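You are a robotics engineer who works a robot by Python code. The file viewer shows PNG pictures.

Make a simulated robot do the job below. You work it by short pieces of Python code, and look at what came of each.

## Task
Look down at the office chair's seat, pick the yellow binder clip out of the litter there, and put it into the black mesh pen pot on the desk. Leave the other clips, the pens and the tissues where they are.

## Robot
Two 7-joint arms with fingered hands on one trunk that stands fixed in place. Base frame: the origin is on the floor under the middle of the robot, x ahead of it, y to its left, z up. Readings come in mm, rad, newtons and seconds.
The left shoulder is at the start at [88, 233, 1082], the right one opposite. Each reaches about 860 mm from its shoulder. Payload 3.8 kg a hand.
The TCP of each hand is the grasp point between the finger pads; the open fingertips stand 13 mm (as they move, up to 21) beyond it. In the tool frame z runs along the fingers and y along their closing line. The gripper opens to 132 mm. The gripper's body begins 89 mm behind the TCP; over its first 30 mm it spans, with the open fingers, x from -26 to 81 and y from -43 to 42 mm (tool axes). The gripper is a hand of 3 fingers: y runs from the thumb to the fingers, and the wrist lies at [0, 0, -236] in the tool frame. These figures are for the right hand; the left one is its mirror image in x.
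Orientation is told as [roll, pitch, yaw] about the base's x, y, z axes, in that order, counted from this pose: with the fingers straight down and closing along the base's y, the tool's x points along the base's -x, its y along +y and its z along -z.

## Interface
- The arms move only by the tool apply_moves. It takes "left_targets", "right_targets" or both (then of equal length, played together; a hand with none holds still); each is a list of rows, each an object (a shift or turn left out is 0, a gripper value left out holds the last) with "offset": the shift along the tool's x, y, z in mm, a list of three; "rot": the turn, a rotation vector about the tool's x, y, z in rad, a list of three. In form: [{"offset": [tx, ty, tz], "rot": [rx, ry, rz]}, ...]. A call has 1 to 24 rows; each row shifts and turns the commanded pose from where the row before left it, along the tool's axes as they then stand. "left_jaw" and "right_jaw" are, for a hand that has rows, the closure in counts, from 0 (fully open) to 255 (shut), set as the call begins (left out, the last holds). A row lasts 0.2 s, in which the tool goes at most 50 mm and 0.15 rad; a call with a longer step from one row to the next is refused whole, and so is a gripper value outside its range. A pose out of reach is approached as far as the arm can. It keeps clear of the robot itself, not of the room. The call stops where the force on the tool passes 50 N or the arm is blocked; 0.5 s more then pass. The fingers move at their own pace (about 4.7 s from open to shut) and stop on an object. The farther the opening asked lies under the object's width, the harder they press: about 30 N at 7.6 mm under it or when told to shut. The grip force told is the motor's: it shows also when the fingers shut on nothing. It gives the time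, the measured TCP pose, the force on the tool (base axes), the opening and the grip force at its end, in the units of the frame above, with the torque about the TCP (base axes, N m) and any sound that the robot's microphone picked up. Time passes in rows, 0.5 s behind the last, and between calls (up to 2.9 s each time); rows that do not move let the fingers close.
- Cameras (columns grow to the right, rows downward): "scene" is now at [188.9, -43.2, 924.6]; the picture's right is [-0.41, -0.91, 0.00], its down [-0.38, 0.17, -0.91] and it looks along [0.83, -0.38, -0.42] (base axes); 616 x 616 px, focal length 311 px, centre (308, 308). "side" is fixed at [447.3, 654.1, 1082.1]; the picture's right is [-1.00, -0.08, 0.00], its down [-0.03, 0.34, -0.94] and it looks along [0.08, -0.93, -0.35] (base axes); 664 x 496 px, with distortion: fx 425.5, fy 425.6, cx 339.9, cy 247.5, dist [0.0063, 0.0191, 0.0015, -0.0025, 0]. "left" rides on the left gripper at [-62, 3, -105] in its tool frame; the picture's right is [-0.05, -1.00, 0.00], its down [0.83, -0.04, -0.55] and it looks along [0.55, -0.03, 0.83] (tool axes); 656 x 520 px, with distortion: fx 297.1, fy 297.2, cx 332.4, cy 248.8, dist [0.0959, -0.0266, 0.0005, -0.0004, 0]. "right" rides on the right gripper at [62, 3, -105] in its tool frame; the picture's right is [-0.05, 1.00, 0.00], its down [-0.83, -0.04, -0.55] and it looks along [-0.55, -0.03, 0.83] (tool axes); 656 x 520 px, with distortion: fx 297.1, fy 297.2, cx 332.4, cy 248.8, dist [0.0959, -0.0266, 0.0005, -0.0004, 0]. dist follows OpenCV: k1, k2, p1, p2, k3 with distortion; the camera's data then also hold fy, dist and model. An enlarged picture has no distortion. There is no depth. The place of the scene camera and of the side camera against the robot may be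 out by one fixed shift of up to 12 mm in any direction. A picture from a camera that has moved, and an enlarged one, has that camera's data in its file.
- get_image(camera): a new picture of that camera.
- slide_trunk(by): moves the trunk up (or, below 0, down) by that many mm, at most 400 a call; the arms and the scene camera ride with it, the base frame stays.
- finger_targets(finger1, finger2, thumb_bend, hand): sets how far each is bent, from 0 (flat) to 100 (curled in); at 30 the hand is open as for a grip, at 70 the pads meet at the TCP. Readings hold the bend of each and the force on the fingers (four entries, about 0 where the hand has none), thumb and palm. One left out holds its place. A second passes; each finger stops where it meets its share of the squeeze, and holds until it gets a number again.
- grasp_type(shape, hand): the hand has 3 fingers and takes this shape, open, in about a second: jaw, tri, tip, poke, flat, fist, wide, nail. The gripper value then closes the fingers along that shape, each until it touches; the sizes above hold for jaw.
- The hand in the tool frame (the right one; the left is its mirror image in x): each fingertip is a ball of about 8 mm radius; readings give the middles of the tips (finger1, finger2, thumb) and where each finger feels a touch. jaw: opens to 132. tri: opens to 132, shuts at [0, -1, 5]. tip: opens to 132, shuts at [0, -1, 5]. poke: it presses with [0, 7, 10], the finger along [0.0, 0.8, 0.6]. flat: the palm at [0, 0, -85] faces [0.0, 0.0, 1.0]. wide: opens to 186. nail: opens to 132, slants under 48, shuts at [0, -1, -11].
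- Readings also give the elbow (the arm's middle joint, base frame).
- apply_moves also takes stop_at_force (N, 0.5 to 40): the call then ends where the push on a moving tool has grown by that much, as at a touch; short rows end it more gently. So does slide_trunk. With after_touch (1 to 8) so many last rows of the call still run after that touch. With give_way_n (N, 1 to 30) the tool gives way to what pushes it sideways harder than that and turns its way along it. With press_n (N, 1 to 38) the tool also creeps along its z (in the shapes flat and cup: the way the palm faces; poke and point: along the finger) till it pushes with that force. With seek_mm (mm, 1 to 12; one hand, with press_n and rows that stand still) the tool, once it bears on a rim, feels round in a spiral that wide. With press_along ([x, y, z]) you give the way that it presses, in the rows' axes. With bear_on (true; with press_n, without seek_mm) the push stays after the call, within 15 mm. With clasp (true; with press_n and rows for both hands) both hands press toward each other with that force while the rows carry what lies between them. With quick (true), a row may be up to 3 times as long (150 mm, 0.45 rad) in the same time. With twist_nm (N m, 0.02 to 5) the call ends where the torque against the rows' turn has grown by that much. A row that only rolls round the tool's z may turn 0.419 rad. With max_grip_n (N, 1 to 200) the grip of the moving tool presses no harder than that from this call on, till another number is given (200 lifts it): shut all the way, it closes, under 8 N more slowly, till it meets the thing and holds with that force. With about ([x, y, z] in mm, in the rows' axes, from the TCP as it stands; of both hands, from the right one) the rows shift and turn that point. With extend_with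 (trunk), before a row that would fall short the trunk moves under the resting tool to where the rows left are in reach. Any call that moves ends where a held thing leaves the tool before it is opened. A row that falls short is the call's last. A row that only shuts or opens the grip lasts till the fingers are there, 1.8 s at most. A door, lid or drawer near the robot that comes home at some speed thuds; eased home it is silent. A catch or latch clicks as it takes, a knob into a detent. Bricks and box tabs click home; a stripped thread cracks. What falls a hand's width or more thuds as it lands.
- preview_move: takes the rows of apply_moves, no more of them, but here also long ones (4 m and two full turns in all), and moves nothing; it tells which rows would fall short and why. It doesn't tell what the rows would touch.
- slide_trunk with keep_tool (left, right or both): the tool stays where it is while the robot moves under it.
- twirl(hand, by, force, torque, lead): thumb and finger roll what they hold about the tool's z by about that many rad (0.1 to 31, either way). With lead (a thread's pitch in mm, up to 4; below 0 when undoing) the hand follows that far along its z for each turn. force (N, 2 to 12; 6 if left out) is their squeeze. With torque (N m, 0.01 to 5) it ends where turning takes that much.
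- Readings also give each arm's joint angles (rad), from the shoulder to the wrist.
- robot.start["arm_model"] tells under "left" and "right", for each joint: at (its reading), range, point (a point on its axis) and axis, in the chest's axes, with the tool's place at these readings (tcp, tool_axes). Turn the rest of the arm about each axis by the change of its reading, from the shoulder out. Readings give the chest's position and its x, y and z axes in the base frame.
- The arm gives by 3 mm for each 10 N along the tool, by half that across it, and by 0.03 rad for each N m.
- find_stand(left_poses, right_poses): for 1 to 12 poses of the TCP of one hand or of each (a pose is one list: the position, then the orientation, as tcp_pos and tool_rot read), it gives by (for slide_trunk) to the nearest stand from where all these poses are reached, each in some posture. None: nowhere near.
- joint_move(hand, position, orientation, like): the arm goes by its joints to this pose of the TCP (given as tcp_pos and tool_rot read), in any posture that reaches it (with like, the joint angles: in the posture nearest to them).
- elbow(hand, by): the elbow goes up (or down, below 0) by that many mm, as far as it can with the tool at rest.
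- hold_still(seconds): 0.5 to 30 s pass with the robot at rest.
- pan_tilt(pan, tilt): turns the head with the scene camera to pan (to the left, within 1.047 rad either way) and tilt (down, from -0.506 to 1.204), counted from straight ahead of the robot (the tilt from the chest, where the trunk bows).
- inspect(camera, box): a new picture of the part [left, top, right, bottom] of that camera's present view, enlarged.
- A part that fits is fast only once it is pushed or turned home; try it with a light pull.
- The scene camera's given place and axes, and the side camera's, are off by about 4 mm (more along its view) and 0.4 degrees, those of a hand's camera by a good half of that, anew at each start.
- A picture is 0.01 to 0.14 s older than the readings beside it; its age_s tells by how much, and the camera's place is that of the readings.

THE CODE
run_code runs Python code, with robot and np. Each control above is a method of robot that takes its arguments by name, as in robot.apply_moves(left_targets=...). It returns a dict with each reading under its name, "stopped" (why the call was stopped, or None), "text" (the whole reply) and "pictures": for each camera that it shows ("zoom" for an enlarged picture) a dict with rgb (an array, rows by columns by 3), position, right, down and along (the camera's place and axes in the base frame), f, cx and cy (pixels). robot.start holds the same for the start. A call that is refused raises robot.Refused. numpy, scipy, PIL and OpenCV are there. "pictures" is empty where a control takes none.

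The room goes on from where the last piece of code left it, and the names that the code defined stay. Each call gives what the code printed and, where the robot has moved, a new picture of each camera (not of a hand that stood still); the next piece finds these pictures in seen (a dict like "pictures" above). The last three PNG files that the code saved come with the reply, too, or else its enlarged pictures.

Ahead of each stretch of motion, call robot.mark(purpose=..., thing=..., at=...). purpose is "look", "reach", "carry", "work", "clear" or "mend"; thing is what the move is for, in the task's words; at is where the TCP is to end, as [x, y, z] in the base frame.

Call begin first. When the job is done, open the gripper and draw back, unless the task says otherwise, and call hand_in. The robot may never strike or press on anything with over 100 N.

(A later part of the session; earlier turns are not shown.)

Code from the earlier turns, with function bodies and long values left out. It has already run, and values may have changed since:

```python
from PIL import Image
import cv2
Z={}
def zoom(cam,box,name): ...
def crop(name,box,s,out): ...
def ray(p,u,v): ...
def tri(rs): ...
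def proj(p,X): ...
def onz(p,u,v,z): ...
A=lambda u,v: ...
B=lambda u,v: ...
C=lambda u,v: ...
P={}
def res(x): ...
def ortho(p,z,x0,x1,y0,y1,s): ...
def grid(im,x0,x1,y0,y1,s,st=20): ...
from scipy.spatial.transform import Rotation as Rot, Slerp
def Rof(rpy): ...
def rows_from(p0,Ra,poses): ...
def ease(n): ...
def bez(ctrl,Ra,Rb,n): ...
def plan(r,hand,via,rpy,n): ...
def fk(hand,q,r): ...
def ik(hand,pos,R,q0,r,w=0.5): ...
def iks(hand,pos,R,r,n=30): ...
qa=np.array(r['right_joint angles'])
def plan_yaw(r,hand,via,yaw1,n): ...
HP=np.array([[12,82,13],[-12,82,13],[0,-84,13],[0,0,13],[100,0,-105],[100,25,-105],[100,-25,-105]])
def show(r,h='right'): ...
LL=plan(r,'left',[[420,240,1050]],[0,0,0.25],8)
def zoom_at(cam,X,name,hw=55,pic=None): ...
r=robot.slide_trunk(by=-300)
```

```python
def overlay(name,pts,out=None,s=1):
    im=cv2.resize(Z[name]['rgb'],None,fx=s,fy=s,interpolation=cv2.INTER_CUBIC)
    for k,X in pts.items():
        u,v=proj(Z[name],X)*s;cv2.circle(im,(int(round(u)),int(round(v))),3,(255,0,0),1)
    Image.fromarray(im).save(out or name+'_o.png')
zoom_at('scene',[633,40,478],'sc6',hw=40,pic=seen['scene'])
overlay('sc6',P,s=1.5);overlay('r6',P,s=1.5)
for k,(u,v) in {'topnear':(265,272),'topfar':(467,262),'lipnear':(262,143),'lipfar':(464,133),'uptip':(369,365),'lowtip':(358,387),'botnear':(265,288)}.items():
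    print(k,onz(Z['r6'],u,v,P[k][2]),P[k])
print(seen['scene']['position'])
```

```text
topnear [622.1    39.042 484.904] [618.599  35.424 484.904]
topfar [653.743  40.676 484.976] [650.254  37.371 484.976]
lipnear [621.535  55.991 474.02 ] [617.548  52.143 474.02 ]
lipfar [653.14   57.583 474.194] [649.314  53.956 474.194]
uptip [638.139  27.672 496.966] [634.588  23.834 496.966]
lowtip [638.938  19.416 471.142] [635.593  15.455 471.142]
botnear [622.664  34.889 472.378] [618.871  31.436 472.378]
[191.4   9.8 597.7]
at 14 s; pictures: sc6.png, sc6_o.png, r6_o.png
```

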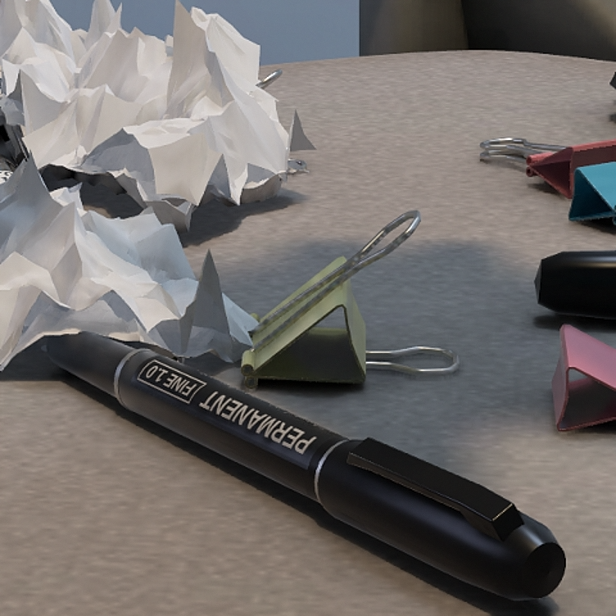

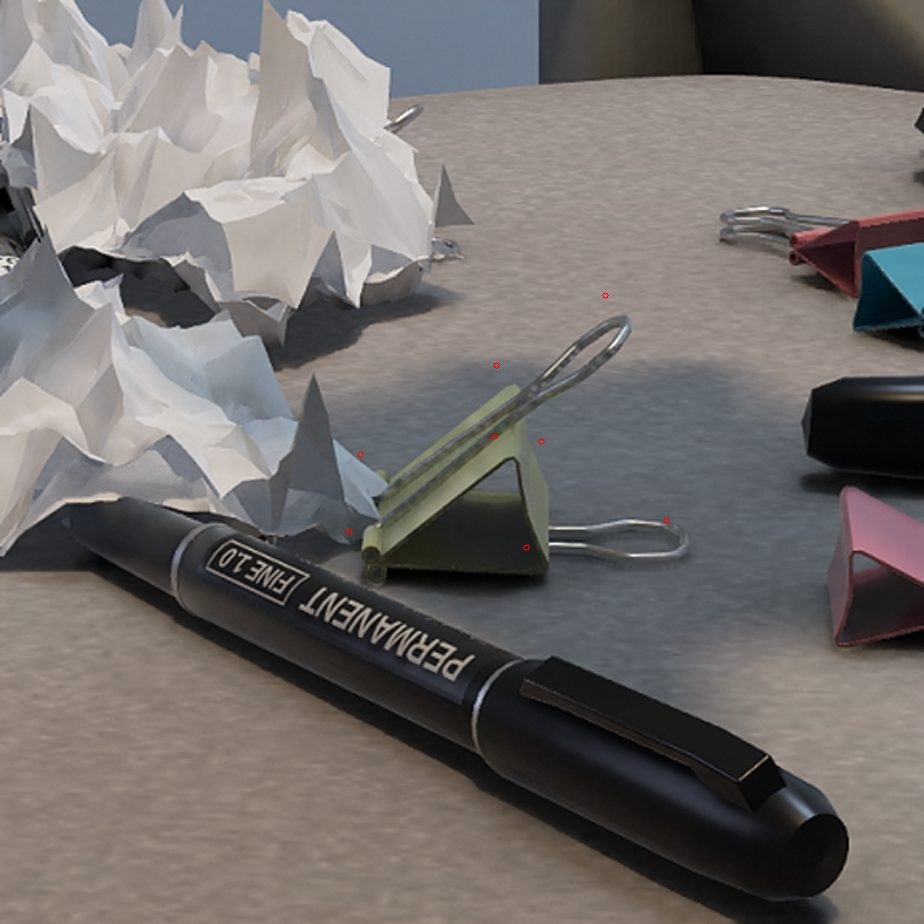

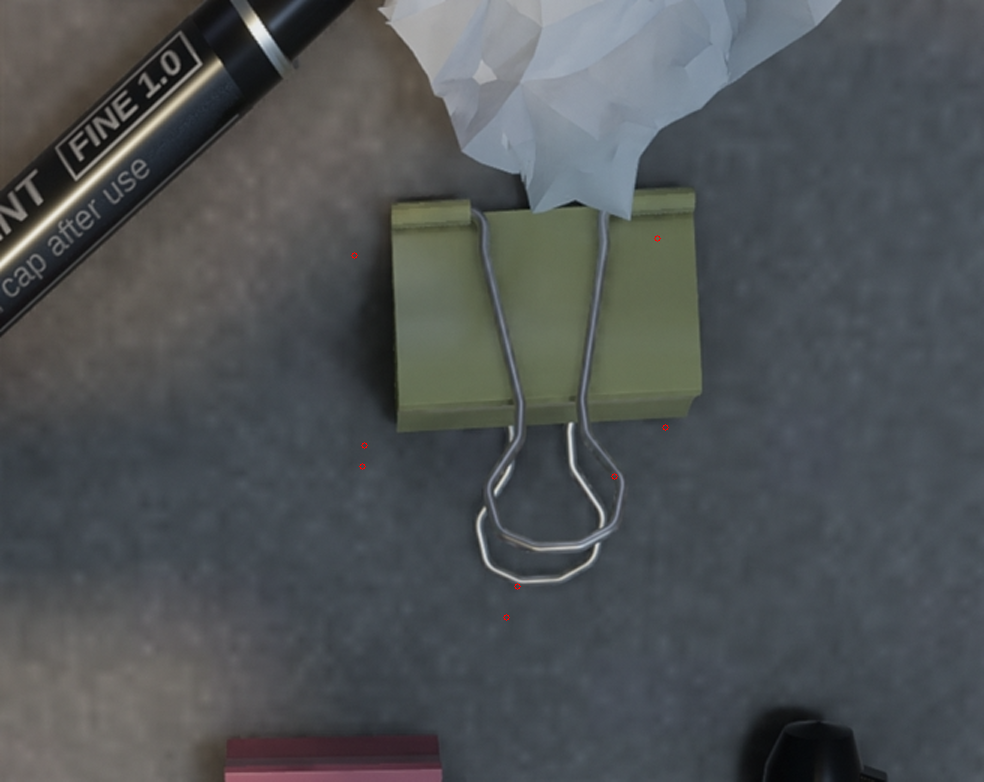

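```python
tgt=[635.5,43,528]
RR=plan(r,'right',[[635.5,43,620],tgt],[0,0,-1.515],14)
pv=robot.preview_move(right_targets=RR+[{'offset':[0,0,45]}])['text'];print(pv)
if pv.startswith('every row'):
    robot.mark(purpose='reach',thing='yellow binder clip',at=tgt)
    r=robot.apply_moves(right_targets=RR,right_jaw=160);show(r)
    print(r['pictures'].keys())
    zoom_at('right',[635,42,490],'r7',hw=130)
    zoom_at('scene',[633,40,495],'sc7',hw=45)
    zoom_at('side',[633,40,495],'sd7',hw=50)
```

```text
every row is in reach
right fingertips at the last pose, as now bent (base frame): [[710.0, 60.0, 477.0], [711.0, 36.0, 477.0], [562.0, 39.0, 478.0]]
stopped None t 17.0
  right tcp_pos [636.1, 43.9, 527.3]
  right tool_rot [-0.001, 0.002, -1.512]
  right ft_force [-0.5, -0.6, -0.5]
  right gripper_width 49.1
  right grip_force 0.0
  right finger forces [0.0, 0.0, 0.0, 0.1, 0.0, 0.0]
  right fingertips [[11.9, 32.1, 5.1], [-12.6, 32.1, 5.6], [-0.7, -33.0, 4.2]]
  right joint angles [2.33, 0.55, -1.33, 1.19, -1.592, 1.587, -2.051]
  right elbow [487.2, -217.3, 757.9]
 chest [116.4, 1.2, 764.9] [0.6922, 0.0, -0.7217] [-69.0, 412.0]
  right joints allow a turn about the tool's z of [5.061, -0.873]
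dict_keys([])
at 17 s; pictures: scene, right, side, r7.png, sc7.png, sd7.png
```

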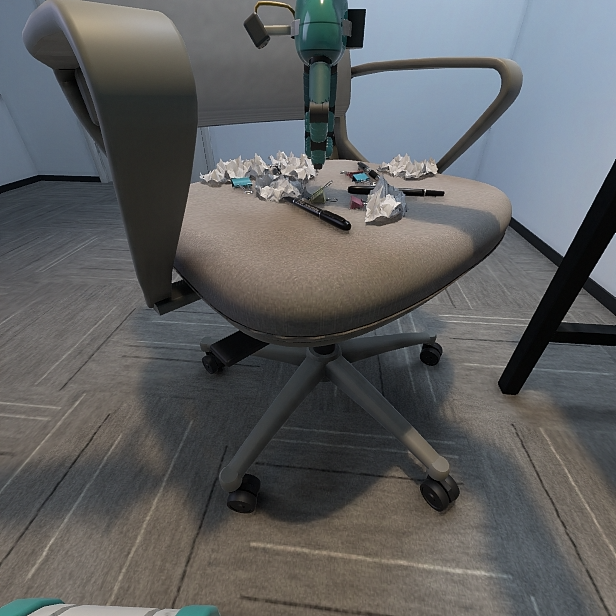

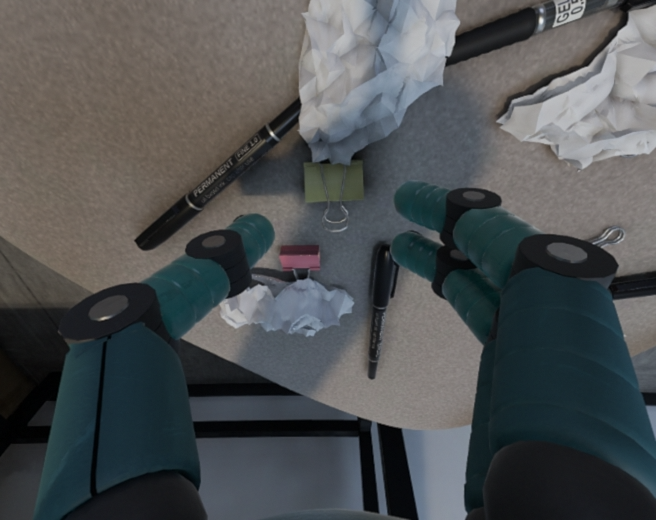

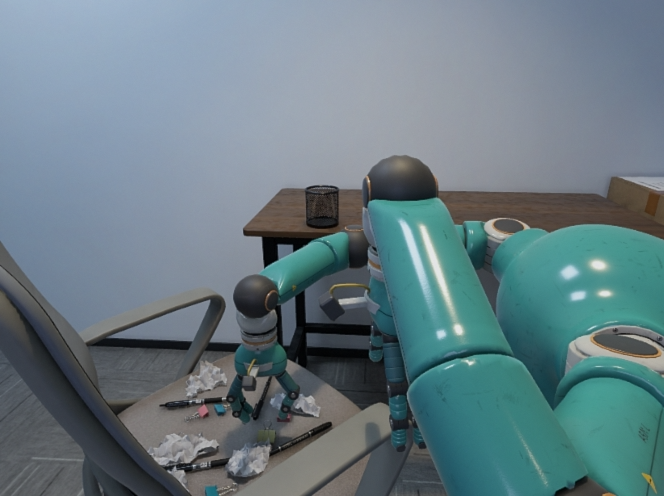

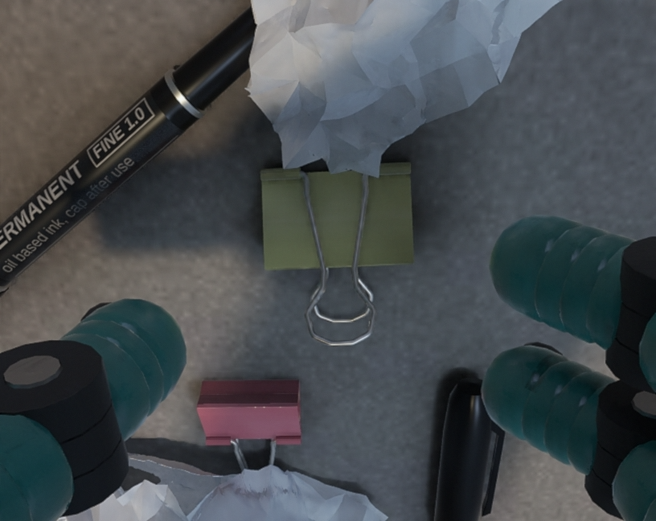

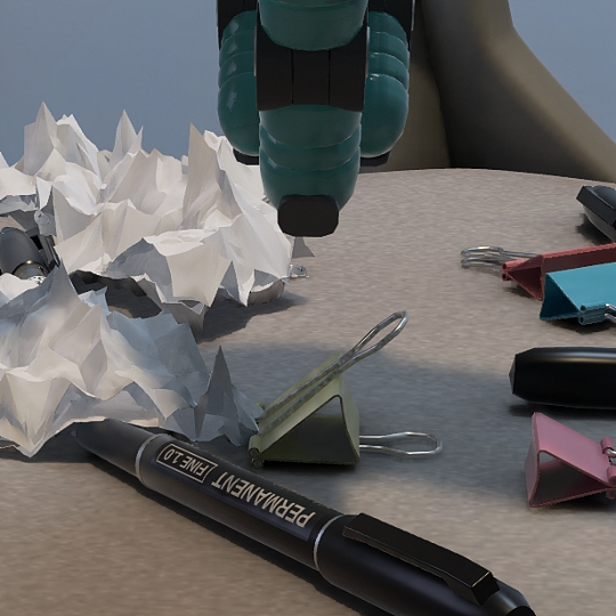

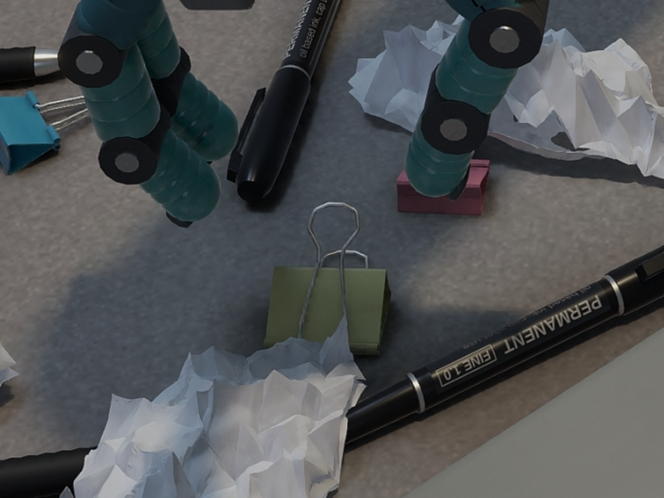

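```python
def tips(r):
    R=Rof(r['right_tool_rot']);return [np.array(r['right_tcp_pos'])+R@np.array(t) for t in r['right_fingertips']]
T=tips(r);print(T)
for n in ('r7','sc7','sd7'):
    s=1.6;im=cv2.resize(Z[n]['rgb'],None,fx=s,fy=s,interpolation=cv2.INTER_CUBIC)
    im=(255*(im/255.)**0.65).astype(np.uint8)
    for X in T:
        uv=proj(Z[n],X);rad=8*Z[n]['f']/((X-Z[n]['position'])@Z[n]['along']);print(n,uv,rad)
        cv2.circle(im,tuple(int(a) for a in uv*s),int(rad*s),(255,0,0),1)
    Image.fromarray(im).save(n+'_o.png')
```

```text
[array([667.44 ,  57.676, 522.192]), array([668.879,  33.219, 521.643]), array([603.193,  41.27 , 523.132])]
r7 [538.535 251.878] 51.89702870308555
r7 [524.124 382.862] 46.382550730545596
r7 [134.628 344.611] 48.57715549699396
sc7 [238.507 124.824] 39.24600438836973
sc7 [358.727 128.659] 39.291405181456994
sc7 [293.96  182.988] 44.824333764666314
sd7 [189.575 211.051] 29.51152550067062
sd7 [210.063 148.74 ] 28.648187518557833
sd7 [435.725 179.28 ] 29.134470149279558
at 17 s; pictures: r7_o.png, sc7_o.png, sd7_o.png
```

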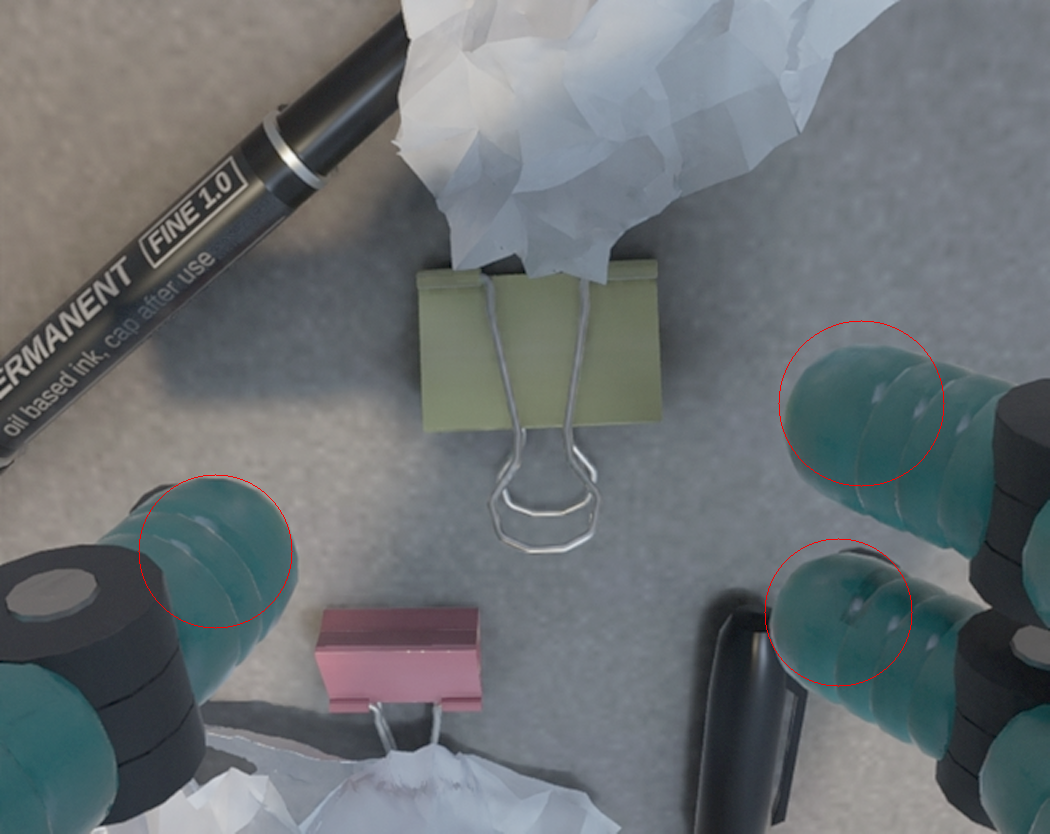

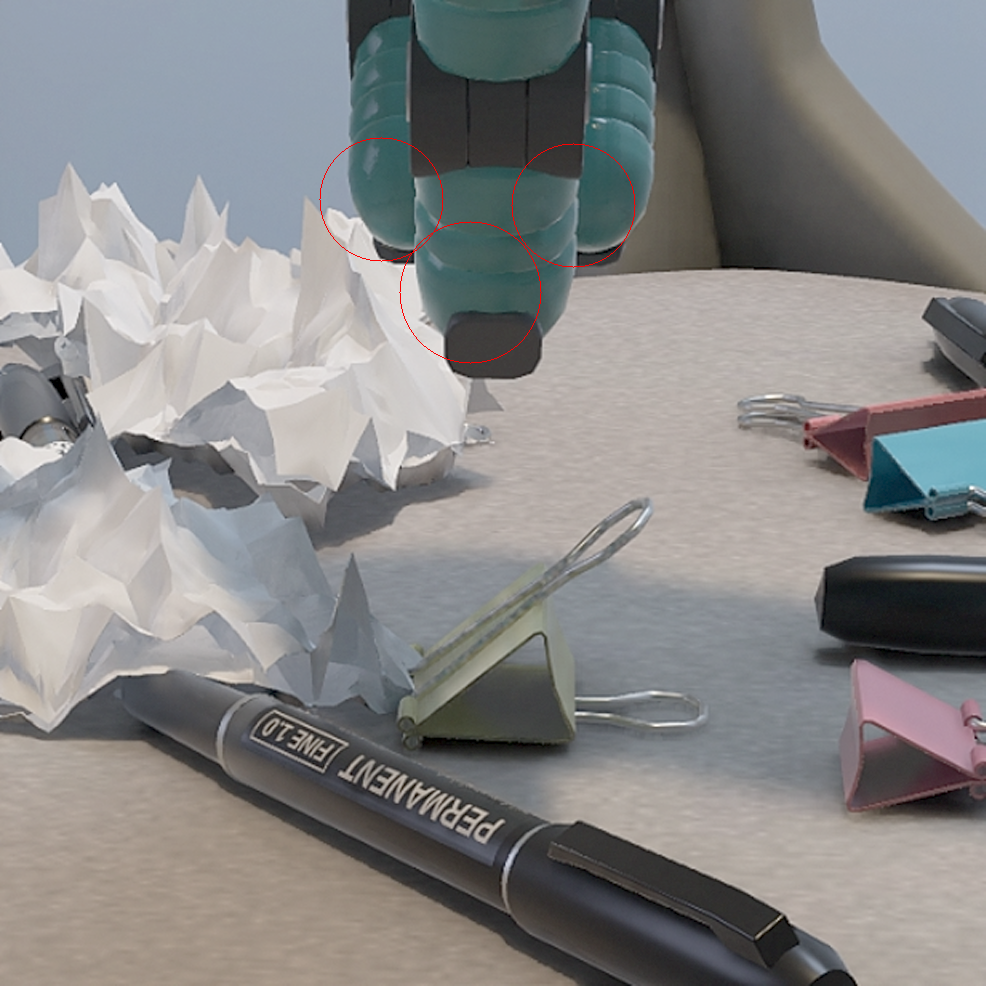

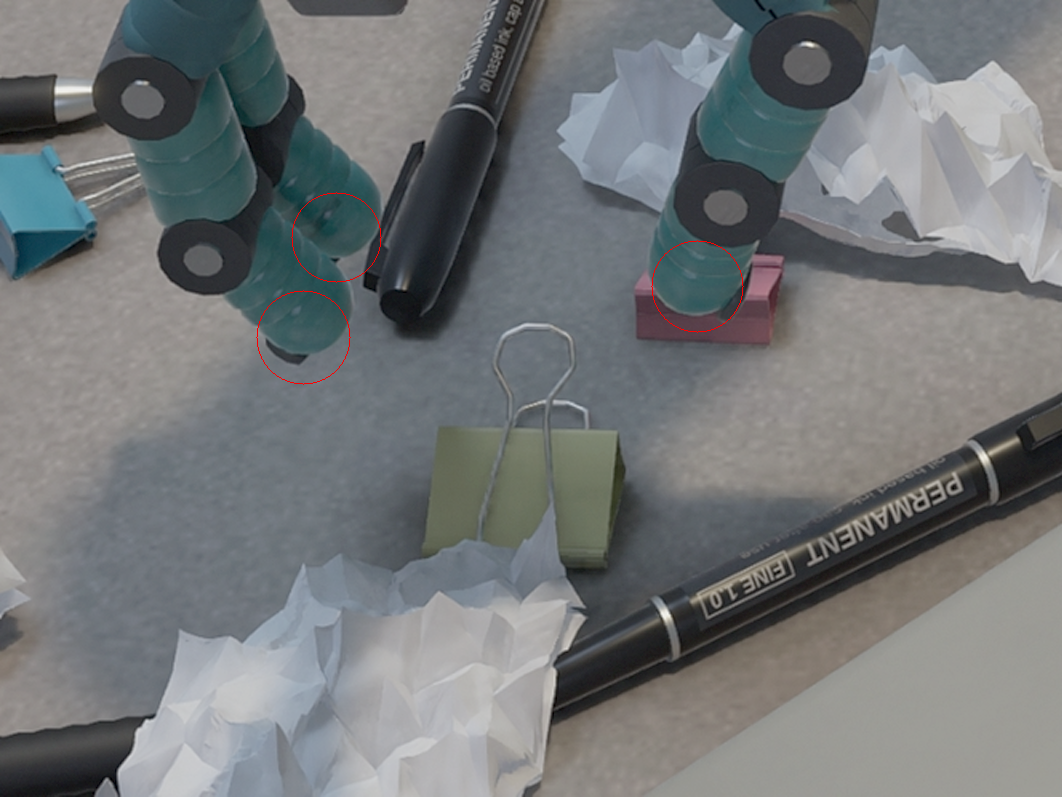

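```python
off={'r7':(4,9),'sc7':(15,-8),'sd7':(1,-14)};ZC={};SH={}
Tm=np.mean(T,axis=0)
for n,(du,dv) in off.items():
    p=dict(Z[n]);d=(Tm-p['position'])@p['along']
    SH[n]=-(du*p['right']+dv*p['down'])*d/p['f'];p['position']=p['position']+SH[n];ZC[n]=p;print(n,SH[n])
obs={'topnear':{'r7':(424,430),'sc7':(540,633),'sd7':(618,431)},
'topfar':{'r7':(661,419),'sc7':(540,566),'sd7':(439,427)},
'lipnear':{'r7':(418,280),'sc7':(406,723),'sd7':(606,553)},
'lipfar':{'r7':(657,269),'sd7':(424,548)},
'lowlip':{'sc7':(410,741),'sd7':(606,564)},
'botnear':{'sc7':(574,742),'sd7':(626,472)},
'lowtip':{'r7':(548,513),'sc7':(706,710),'sd7':(557,403)},
'uptip':{'r7':(545,550),'sc7':(648,502),'sd7':(536,326)}}
Q={}
for k,o in obs.items():
    X,e=tri([ray(ZC[n],u/1.6,v/1.6) for n,(u,v) in o.items()]);Q[k]=X
    print(k,X,[round(np.linalg.norm(a),1) for a in e],'tool',Rof(r['right_tool_rot']).T@(X-r['right_tcp_pos']))
```

```text
r7 [-0.663  1.223 -0.816]
sc7 [-1.193  2.825 -1.273]
sd7 [ 0.162  1.351 -3.612]
topnear [620.613  36.472 480.378] [np.float64(0.4), np.float64(0.2), np.float64(0.5)] tool [ -6.599 -15.85   46.925]
topfar [652.275  38.345 480.404] [np.float64(0.4), np.float64(0.3), np.float64(0.6)] tool [-6.59  15.867 46.867]
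lipnear [619.628  53.04  469.252] [np.float64(0.6), np.float64(0.3), np.float64(0.5)] tool [  9.976 -15.848  58.084]
lipfar [651.151  55.893 471.154] [np.float64(0.3), np.float64(0.3)] tool [10.975 15.786 56.153]
lowlip [619.832  52.329 466.81 ] [np.float64(0.0), np.float64(0.0)] tool [  9.25  -15.684  60.525]
botnear [620.936  31.719 467.098] [np.float64(0.1), np.float64(0.1)] tool [-11.389 -15.793  60.195]
lowtip [637.506  16.074 466.449] [np.float64(0.7), np.float64(0.4), np.float64(0.4)] tool [-27.982  -0.171  60.796]
uptip [637.232  24.604 491.863] [np.float64(0.6), np.float64(0.3), np.float64(0.4)] tool [-19.4     0.032  35.398]
at 17 s; pictures: none, as the robot has not moved
```

```python
def onx(p,u,v,x):
    o,d=ray(p,u,v);return o+d*(x-o[0])/d[0]
print('thumb nail',onx(ZC['sc7'],493/1.6,378/1.6,599),tri([ray(ZC['sc7'],455/1.6,372/1.6),ray(ZC['sd7'],728/1.6,318/1.6)])[0])
print('finger nail',tri([ray(ZC['sc7'],388/1.6,261/1.6),ray(ZC['sd7'],298/1.6,363/1.6)])[0])
Rc=Rof(r['right_tool_rot']);c0=np.array(r['right_tcp_pos'])
yaw_g=r['right_tool_rot'][2]-np.radians(11)
Rg=Rof([0,0,yaw_g])
G=c0+Rc@np.array([-3.1,0,0])-Rg@np.array([5.6,-0.45,0]);G[2]=480.5
print(G,yaw_g)
x0,x1,y0,y1,s=580,700,-20,100,7
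im=ortho(ZC['r7'],474,x0,x1,y0,y1,s);im=(255*(im/255.)**0.65).astype(np.uint8)
for hw,col in ((29.5,(255,0,0)),(23.2,(0,255,0))):
    for t in ([11.9,hw-.45,5],[-12.6,hw-.45,5],[-.7,-hw-.45,4]):
        X=G+Rg@np.array(t);cv2.circle(im,(int((y1-X[1])*s),int((x1-X[0])*s)),8*s,col,1)
Image.fromarray(im).save('a.png')
```

```text
thumb nail [599.     41.215 513.661] [597.625  45.082 514.845]
finger nail [668.646  59.813 513.534]
[635.985  35.195 480.5  ] -1.7039862177193763
at 17 s; pictures: a.png
```

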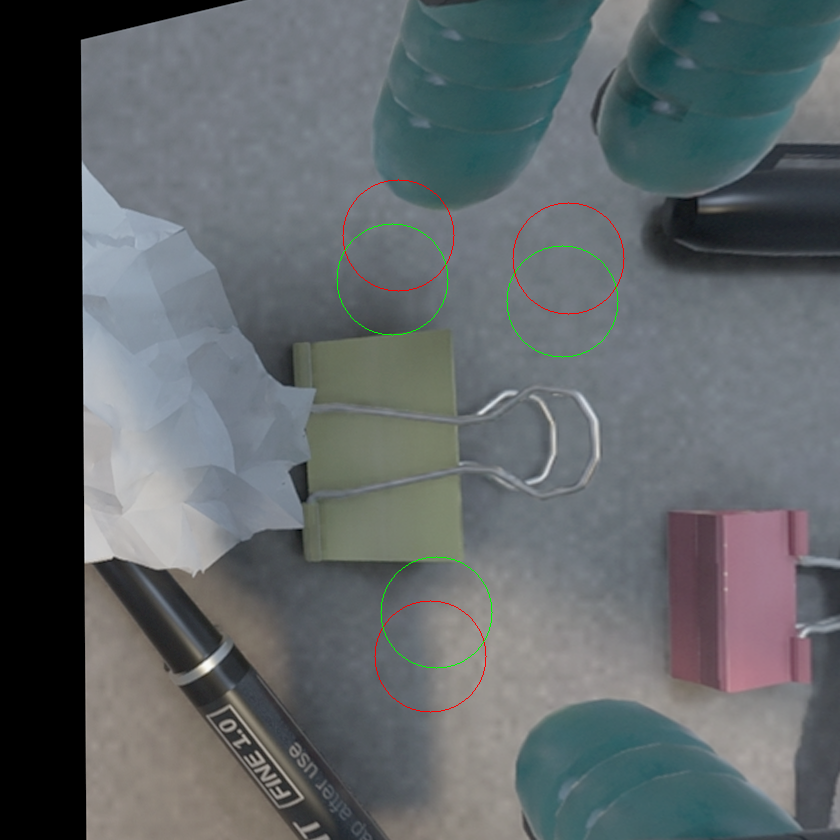

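```python
yaw_g=r['right_tool_rot'][2]-np.radians(12.5)
Rg=Rof([0,0,yaw_g])
G=c0+Rc@np.array([-3.3,0,0])-Rg@np.array([5.6,-0.45,0]);G[2]=480.3
print(G,yaw_g)
robot.mark(purpose='reach',thing='yellow binder clip',at=G.round(1).tolist())
n=10
ps=bez([c0,[G[0],G[1],515],[G[0],G[1],505],G],Rc,Rg,n)
sl=Slerp([0,1],Rot.from_matrix([Rc,Rg]))
ps=[(p,sl(min(1,s/0.65)).as_matrix()) for (p,_),s in zip(ps,ease(n))]
r=robot.apply_moves(right_targets=rows_from(c0,Rc,ps),right_jaw=172,stop_at_force=3);show(r)
zoom_at('right',[635,40,478],'r8',hw=130)
zoom_at('scene',[633,40,480],'sc8',hw=45)
zoom_at('side',[633,40,480],'sd8',hw=50)
```

```text
[635.85   35.005 480.3  ] -1.7301661564992912
stopped None t 19.7
  right tcp_pos [635.5, 35.2, 479.9]
  right tool_rot [-0.003, -0.003, -1.724]
  right ft_force [-0.1, -0.2, 0.7]
  right gripper_width 43.0
  right grip_force 0.0
  right finger forces [0.0, 0.0, 0.0, 0.0, 0.1, 0.0]
  right fingertips [[11.6, 29.7, 5.1], [-12.2, 29.0, 5.4], [0.2, -29.7, 3.9]]
  right joint angles [2.257, 0.555, -1.358, 1.204, -1.641, 1.522, -1.84]
  right elbow [487.7, -224.6, 734.3]
 chest [116.4, 1.2, 764.9] [0.6922, 0.0, -0.7217] [-69.0, 412.0]
  right joints allow a turn about the tool's z of [4.887, -1.047]
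at 20 s; pictures: scene, right, side, r8.png, sc8.png, sd8.png
```

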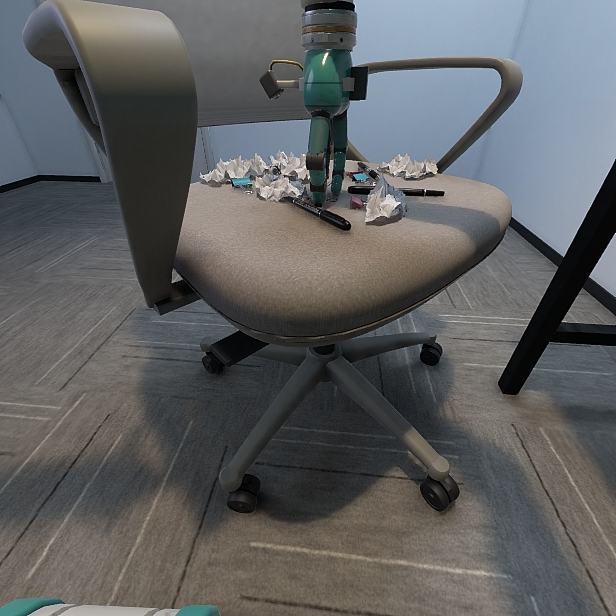

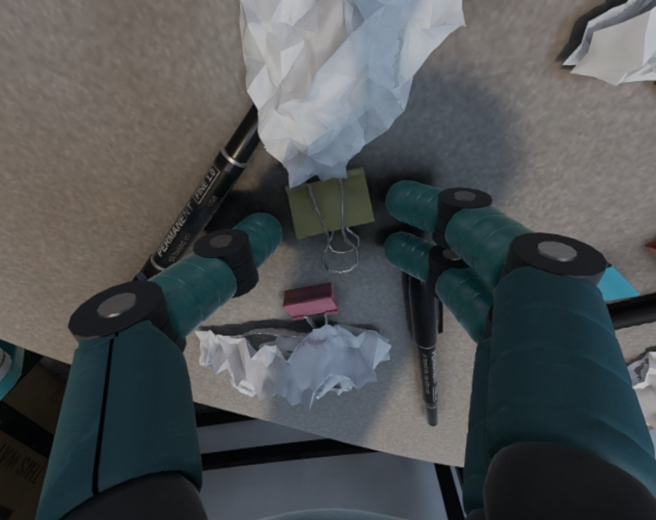

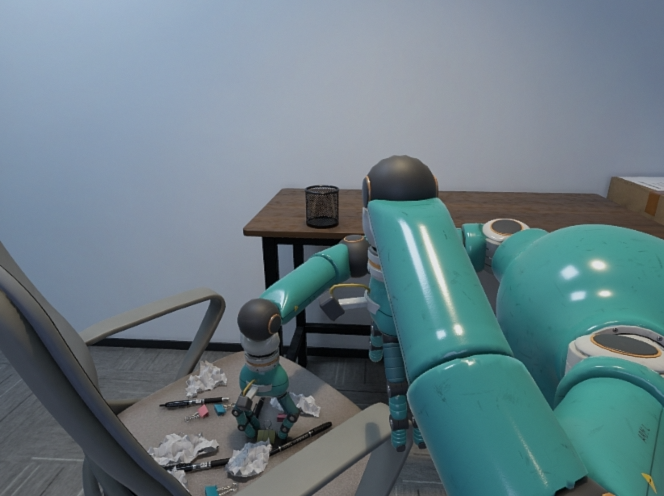

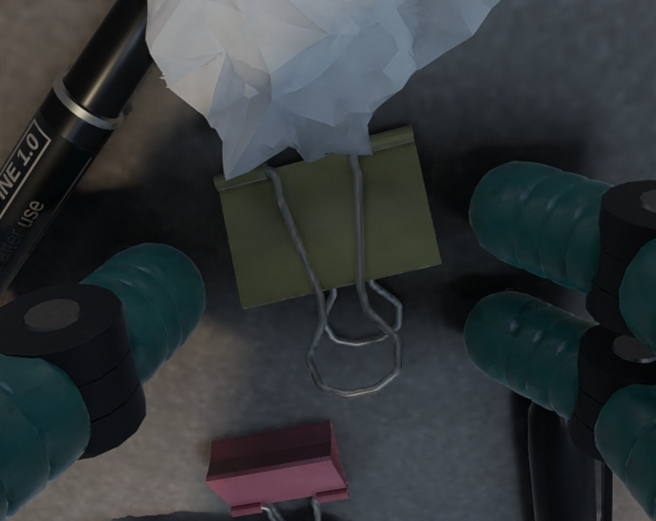

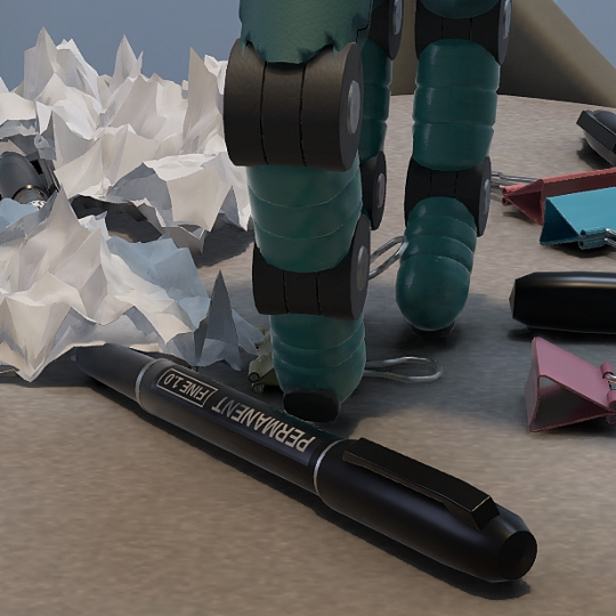

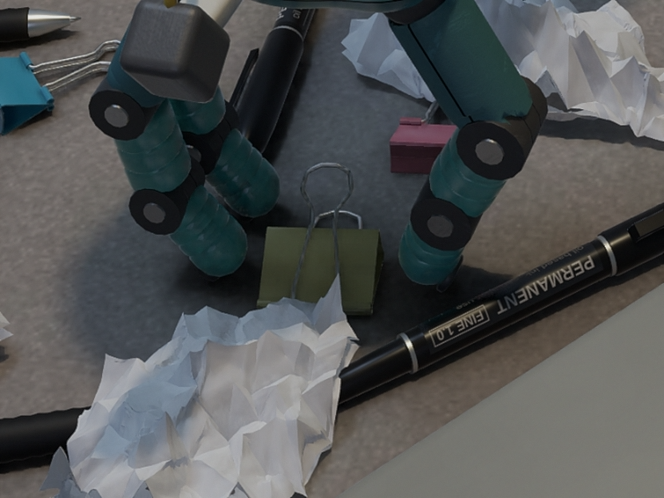

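```python
r=robot.apply_moves(right_targets=[{},{}],right_jaw=211,max_grip_n=10);show(r)
zoom_at('right',[635,40,478],'r8',hw=130)
zoom_at('side',[633,40,480],'sd8',hw=50)
```

```text
stopped None t 21.1
  right tcp_pos [635.5, 35.3, 480.1]
  right tool_rot [-0.003, -0.003, -1.724]
  right ft_force [-1.1, 0.1, -0.1]
  right gripper_width 24.4
  right grip_force 9.4
  right finger forces [6.7, 1.4, 0.0, 0.0, 8.1, 0.0]
  right fingertips [[11.6, 21.4, 3.9], [-11.9, 14.0, 4.0], [0.4, -21.6, 2.9]]
  right joint angles [2.257, 0.555, -1.358, 1.204, -1.641, 1.522, -1.84]
  right elbow [487.7, -224.6, 734.3]
 chest [116.4, 1.2, 764.9] [0.6922, 0.0, -0.7217] [-69.0, 412.0]
  left_mean force [0.17, 0.05, -0.05]
  right_mean force [-0.07, -0.08, 0.15]
  right_touch [[11.3, 15.9, 3.8], [-12.7, 11.6, 11.9], [1.2, -15.6, 2.2]]
  right joints allow a turn about the tool's z of [4.887, -1.047]
at 21 s; pictures: scene, right, side, r8.png, sd8.png
```

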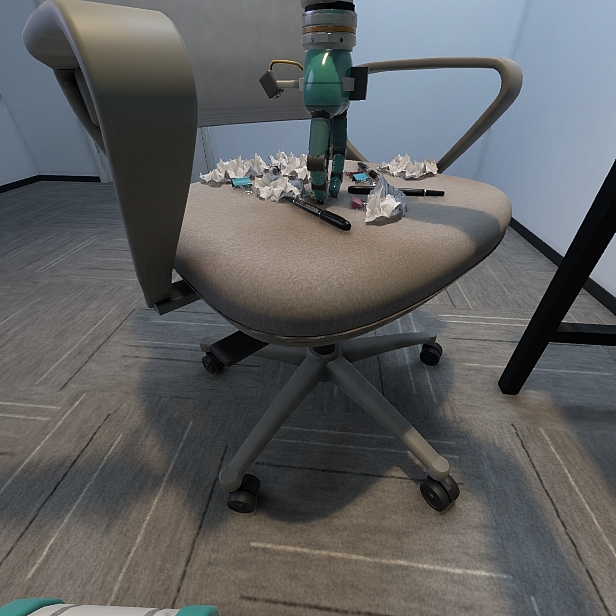

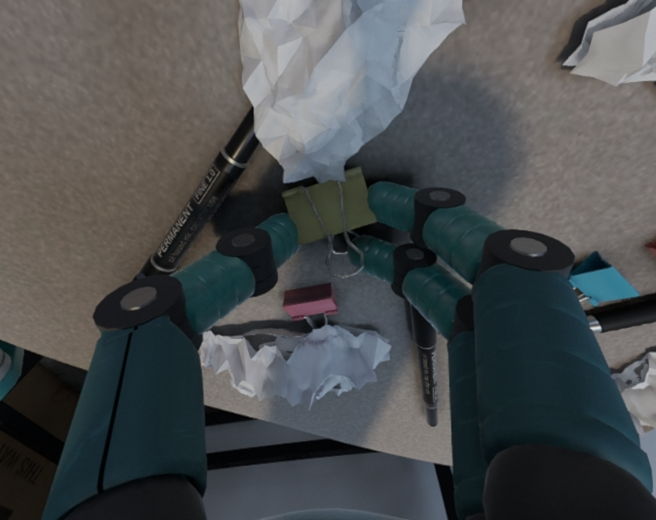

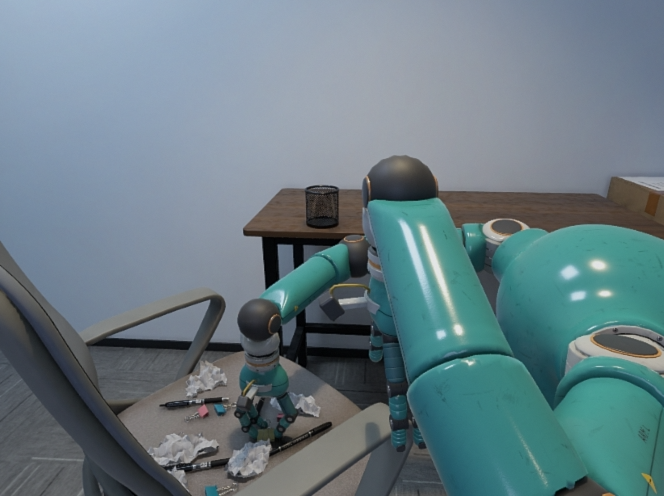

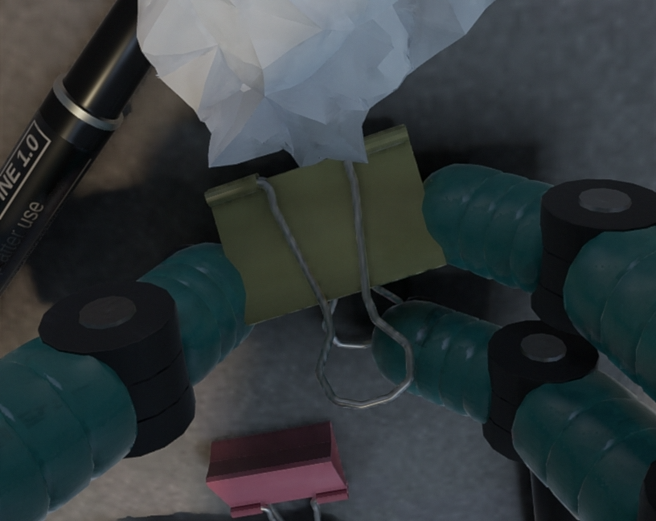

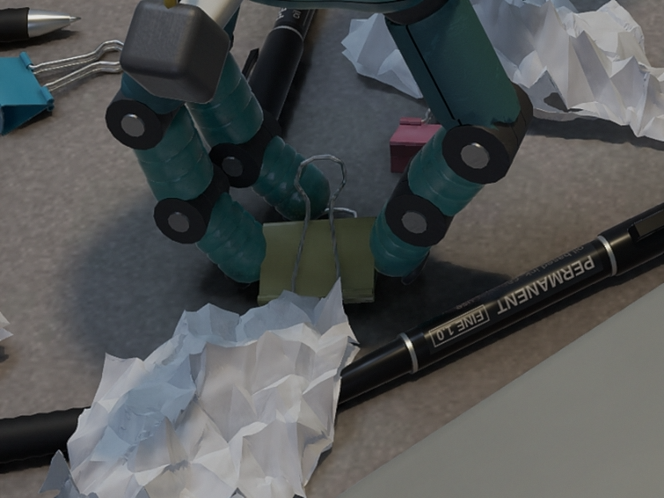

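```python
p0=np.array(r['right_tcp_pos']);Ra=Rof(r['right_tool_rot'])
first=[p0+d for d in np.array([[0,-2,0.7],[0,-5,2.5],[0,-8,7],[-0.5,-10,15],[-1,-11.5,28]])]
end=[605,-50,640]
ps=[(p,Ra) for p in first]
cur=bez([first[-1],first[-1]+[-3,-6,70],end],Ra,Rof([0,0,-1.78]),5)
ps+=cur[:-1]+[(cur[-1][0]*0.7+cur[-2][0]*0.3,cur[-1][1]),cur[-1]]
RR=rows_from(p0,Ra,ps)
pv=robot.preview_move(right_targets=RR)['text'];print(pv)
if pv.startswith('every row'):
    robot.mark(purpose='carry',thing='yellow binder clip',at=end)
    r=robot.apply_moves(right_targets=RR);show(r)
```

```text
every row is in reach
right fingertips at the last pose, as now bent (base frame): [[628.0, -43.0, 635.0], [616.0, -65.0, 636.0], [584.0, -46.0, 637.0]]
stopped None t 23.9
  right tcp_pos [604.5, -51.6, 640.1]
  right tool_rot [0.0, 0.002, -1.782]
  right ft_force [0.2, -0.5, 0.3]
  right gripper_width 23.0
  right grip_force 3.1
  right finger forces [3.7, 0.0, 0.1, 0.1, 3.5, 0.0]
  right fingertips [[11.9, 20.5, 6.7], [-11.9, 15.9, 4.1], [0.4, -22.7, 3.9]]
  right joint angles [2.421, 0.878, -1.206, 1.531, -1.449, 1.775, -1.721]
  right elbow [475.3, -312.8, 811.0]
 chest [116.4, 1.2, 764.9] [0.6922, -0.0001, -0.7217] [-69.0, 412.0]
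  right_touch [[10.2, 15.4, 4.2], None, [2.4, -16.0, 2.7]]
  right joints allow a turn about the tool's z of [4.712, -1.222]
at 24 s; pictures: scene, right, side
```

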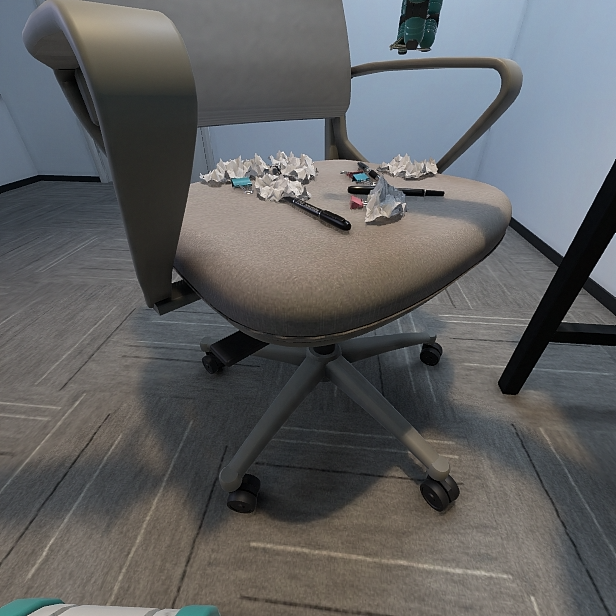

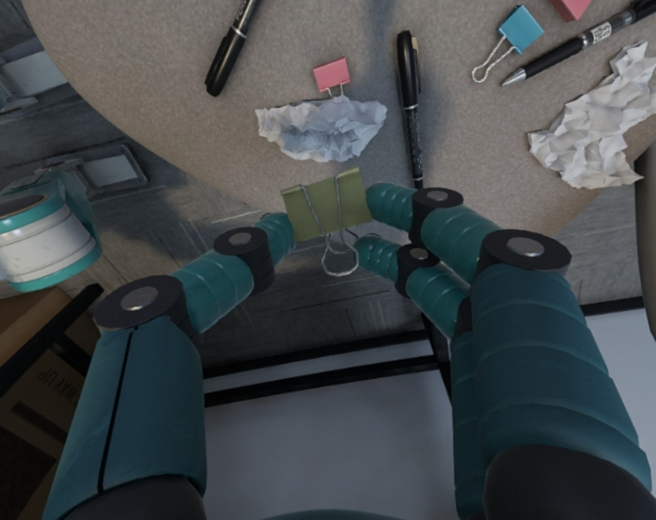

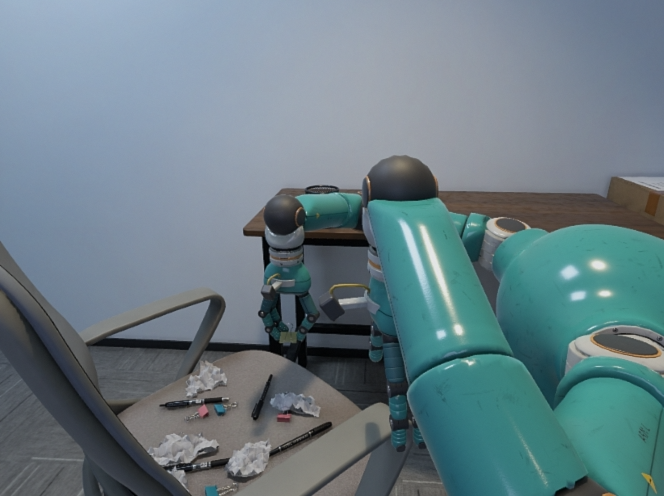

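```python
robot.mark(purpose='carry',thing='yellow binder clip',at=[605,-52,940])
r=robot.slide_trunk(by=300);show(r)
if r['stopped'] is None and r['right_finger forces'][0]>1.5:
    end=[586,-436,885]
    RR=plan(r,'right',[[610,-300,945],[586,-436,945],end],[0,0,-2.0],14)
    pv=robot.preview_move(right_targets=RR+[{'offset':[0,0,45]}])['text'];print(pv)
    if pv.startswith('every row'):
        robot.mark(purpose='carry',thing='yellow binder clip',at=end)
        r=robot.apply_moves(right_targets=RR);show(r)
        zoom_at('side',[585,-436,835],'sd9',hw=60)
        zoom_at('right',[585,-436,837],'r9',hw=160)
```

```text
stopped None t 28.2
  right tcp_pos [604.8, -50.6, 939.1]
  right tool_rot [0.003, 0.001, -1.781]
  right ft_force [0.5, 0.8, 0.3]
  right gripper_width 23.0
  right grip_force 3.6
  right finger forces [4.1, 0.0, 0.0, 0.0, 3.8, 0.0]
  right fingertips [[11.9, 19.9, 4.9], [-11.9, 16.5, 4.7], [0.1, -21.6, 3.1]]
  right joint angles [2.093, 0.663, -1.178, 1.136, -1.531, 1.756, -1.988]
  right elbow [412.1, -271.8, 1118.3]
 chest [42.0, -0.5, 1068.4] [0.888, 0.0, -0.4598] [-369.0, 112.0]
  right_touch [[9.9, 15.3, 4.0], None, [1.3, -15.6, 3.0]]
every row is in reach
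right fingertips at the last pose, as now bent (base frame): [[608.0, -434.0, 837.0], [594.0, -454.0, 837.0], [565.0, -427.0, 837.0]]
stopped None t 31.5
  right tcp_pos [584.6, -436.8, 885.2]
  right tool_rot [-0.001, -0.002, -2.002]
  right ft_force [-0.4, -0.7, -0.2]
  right gripper_width 22.9
  right grip_force 2.1
  right finger forces [3.9, 0.0, 0.0, 0.0, 3.5, 0.1]
  right fingertips [[13.0, 20.2, 5.8], [-11.7, 15.0, 4.3], [-0.4, -22.7, 4.2]]
  right joint angles [1.724, 1.398, -1.096, 1.251, -1.506, 1.646, -2.44]
  right elbow [291.7, -490.7, 1098.2]
 chest [42.2, -0.5, 1068.5] [0.888, -0.0001, -0.4599] [-369.0, 112.0]
  right_touch [[9.7, 14.5, 5.2], None, [1.3, -16.0, 3.6]]
  right joints allow a turn about the tool's z of [5.411, -0.524]
at 31 s; pictures: scene, right, left, side, sd9.png, r9.png
```

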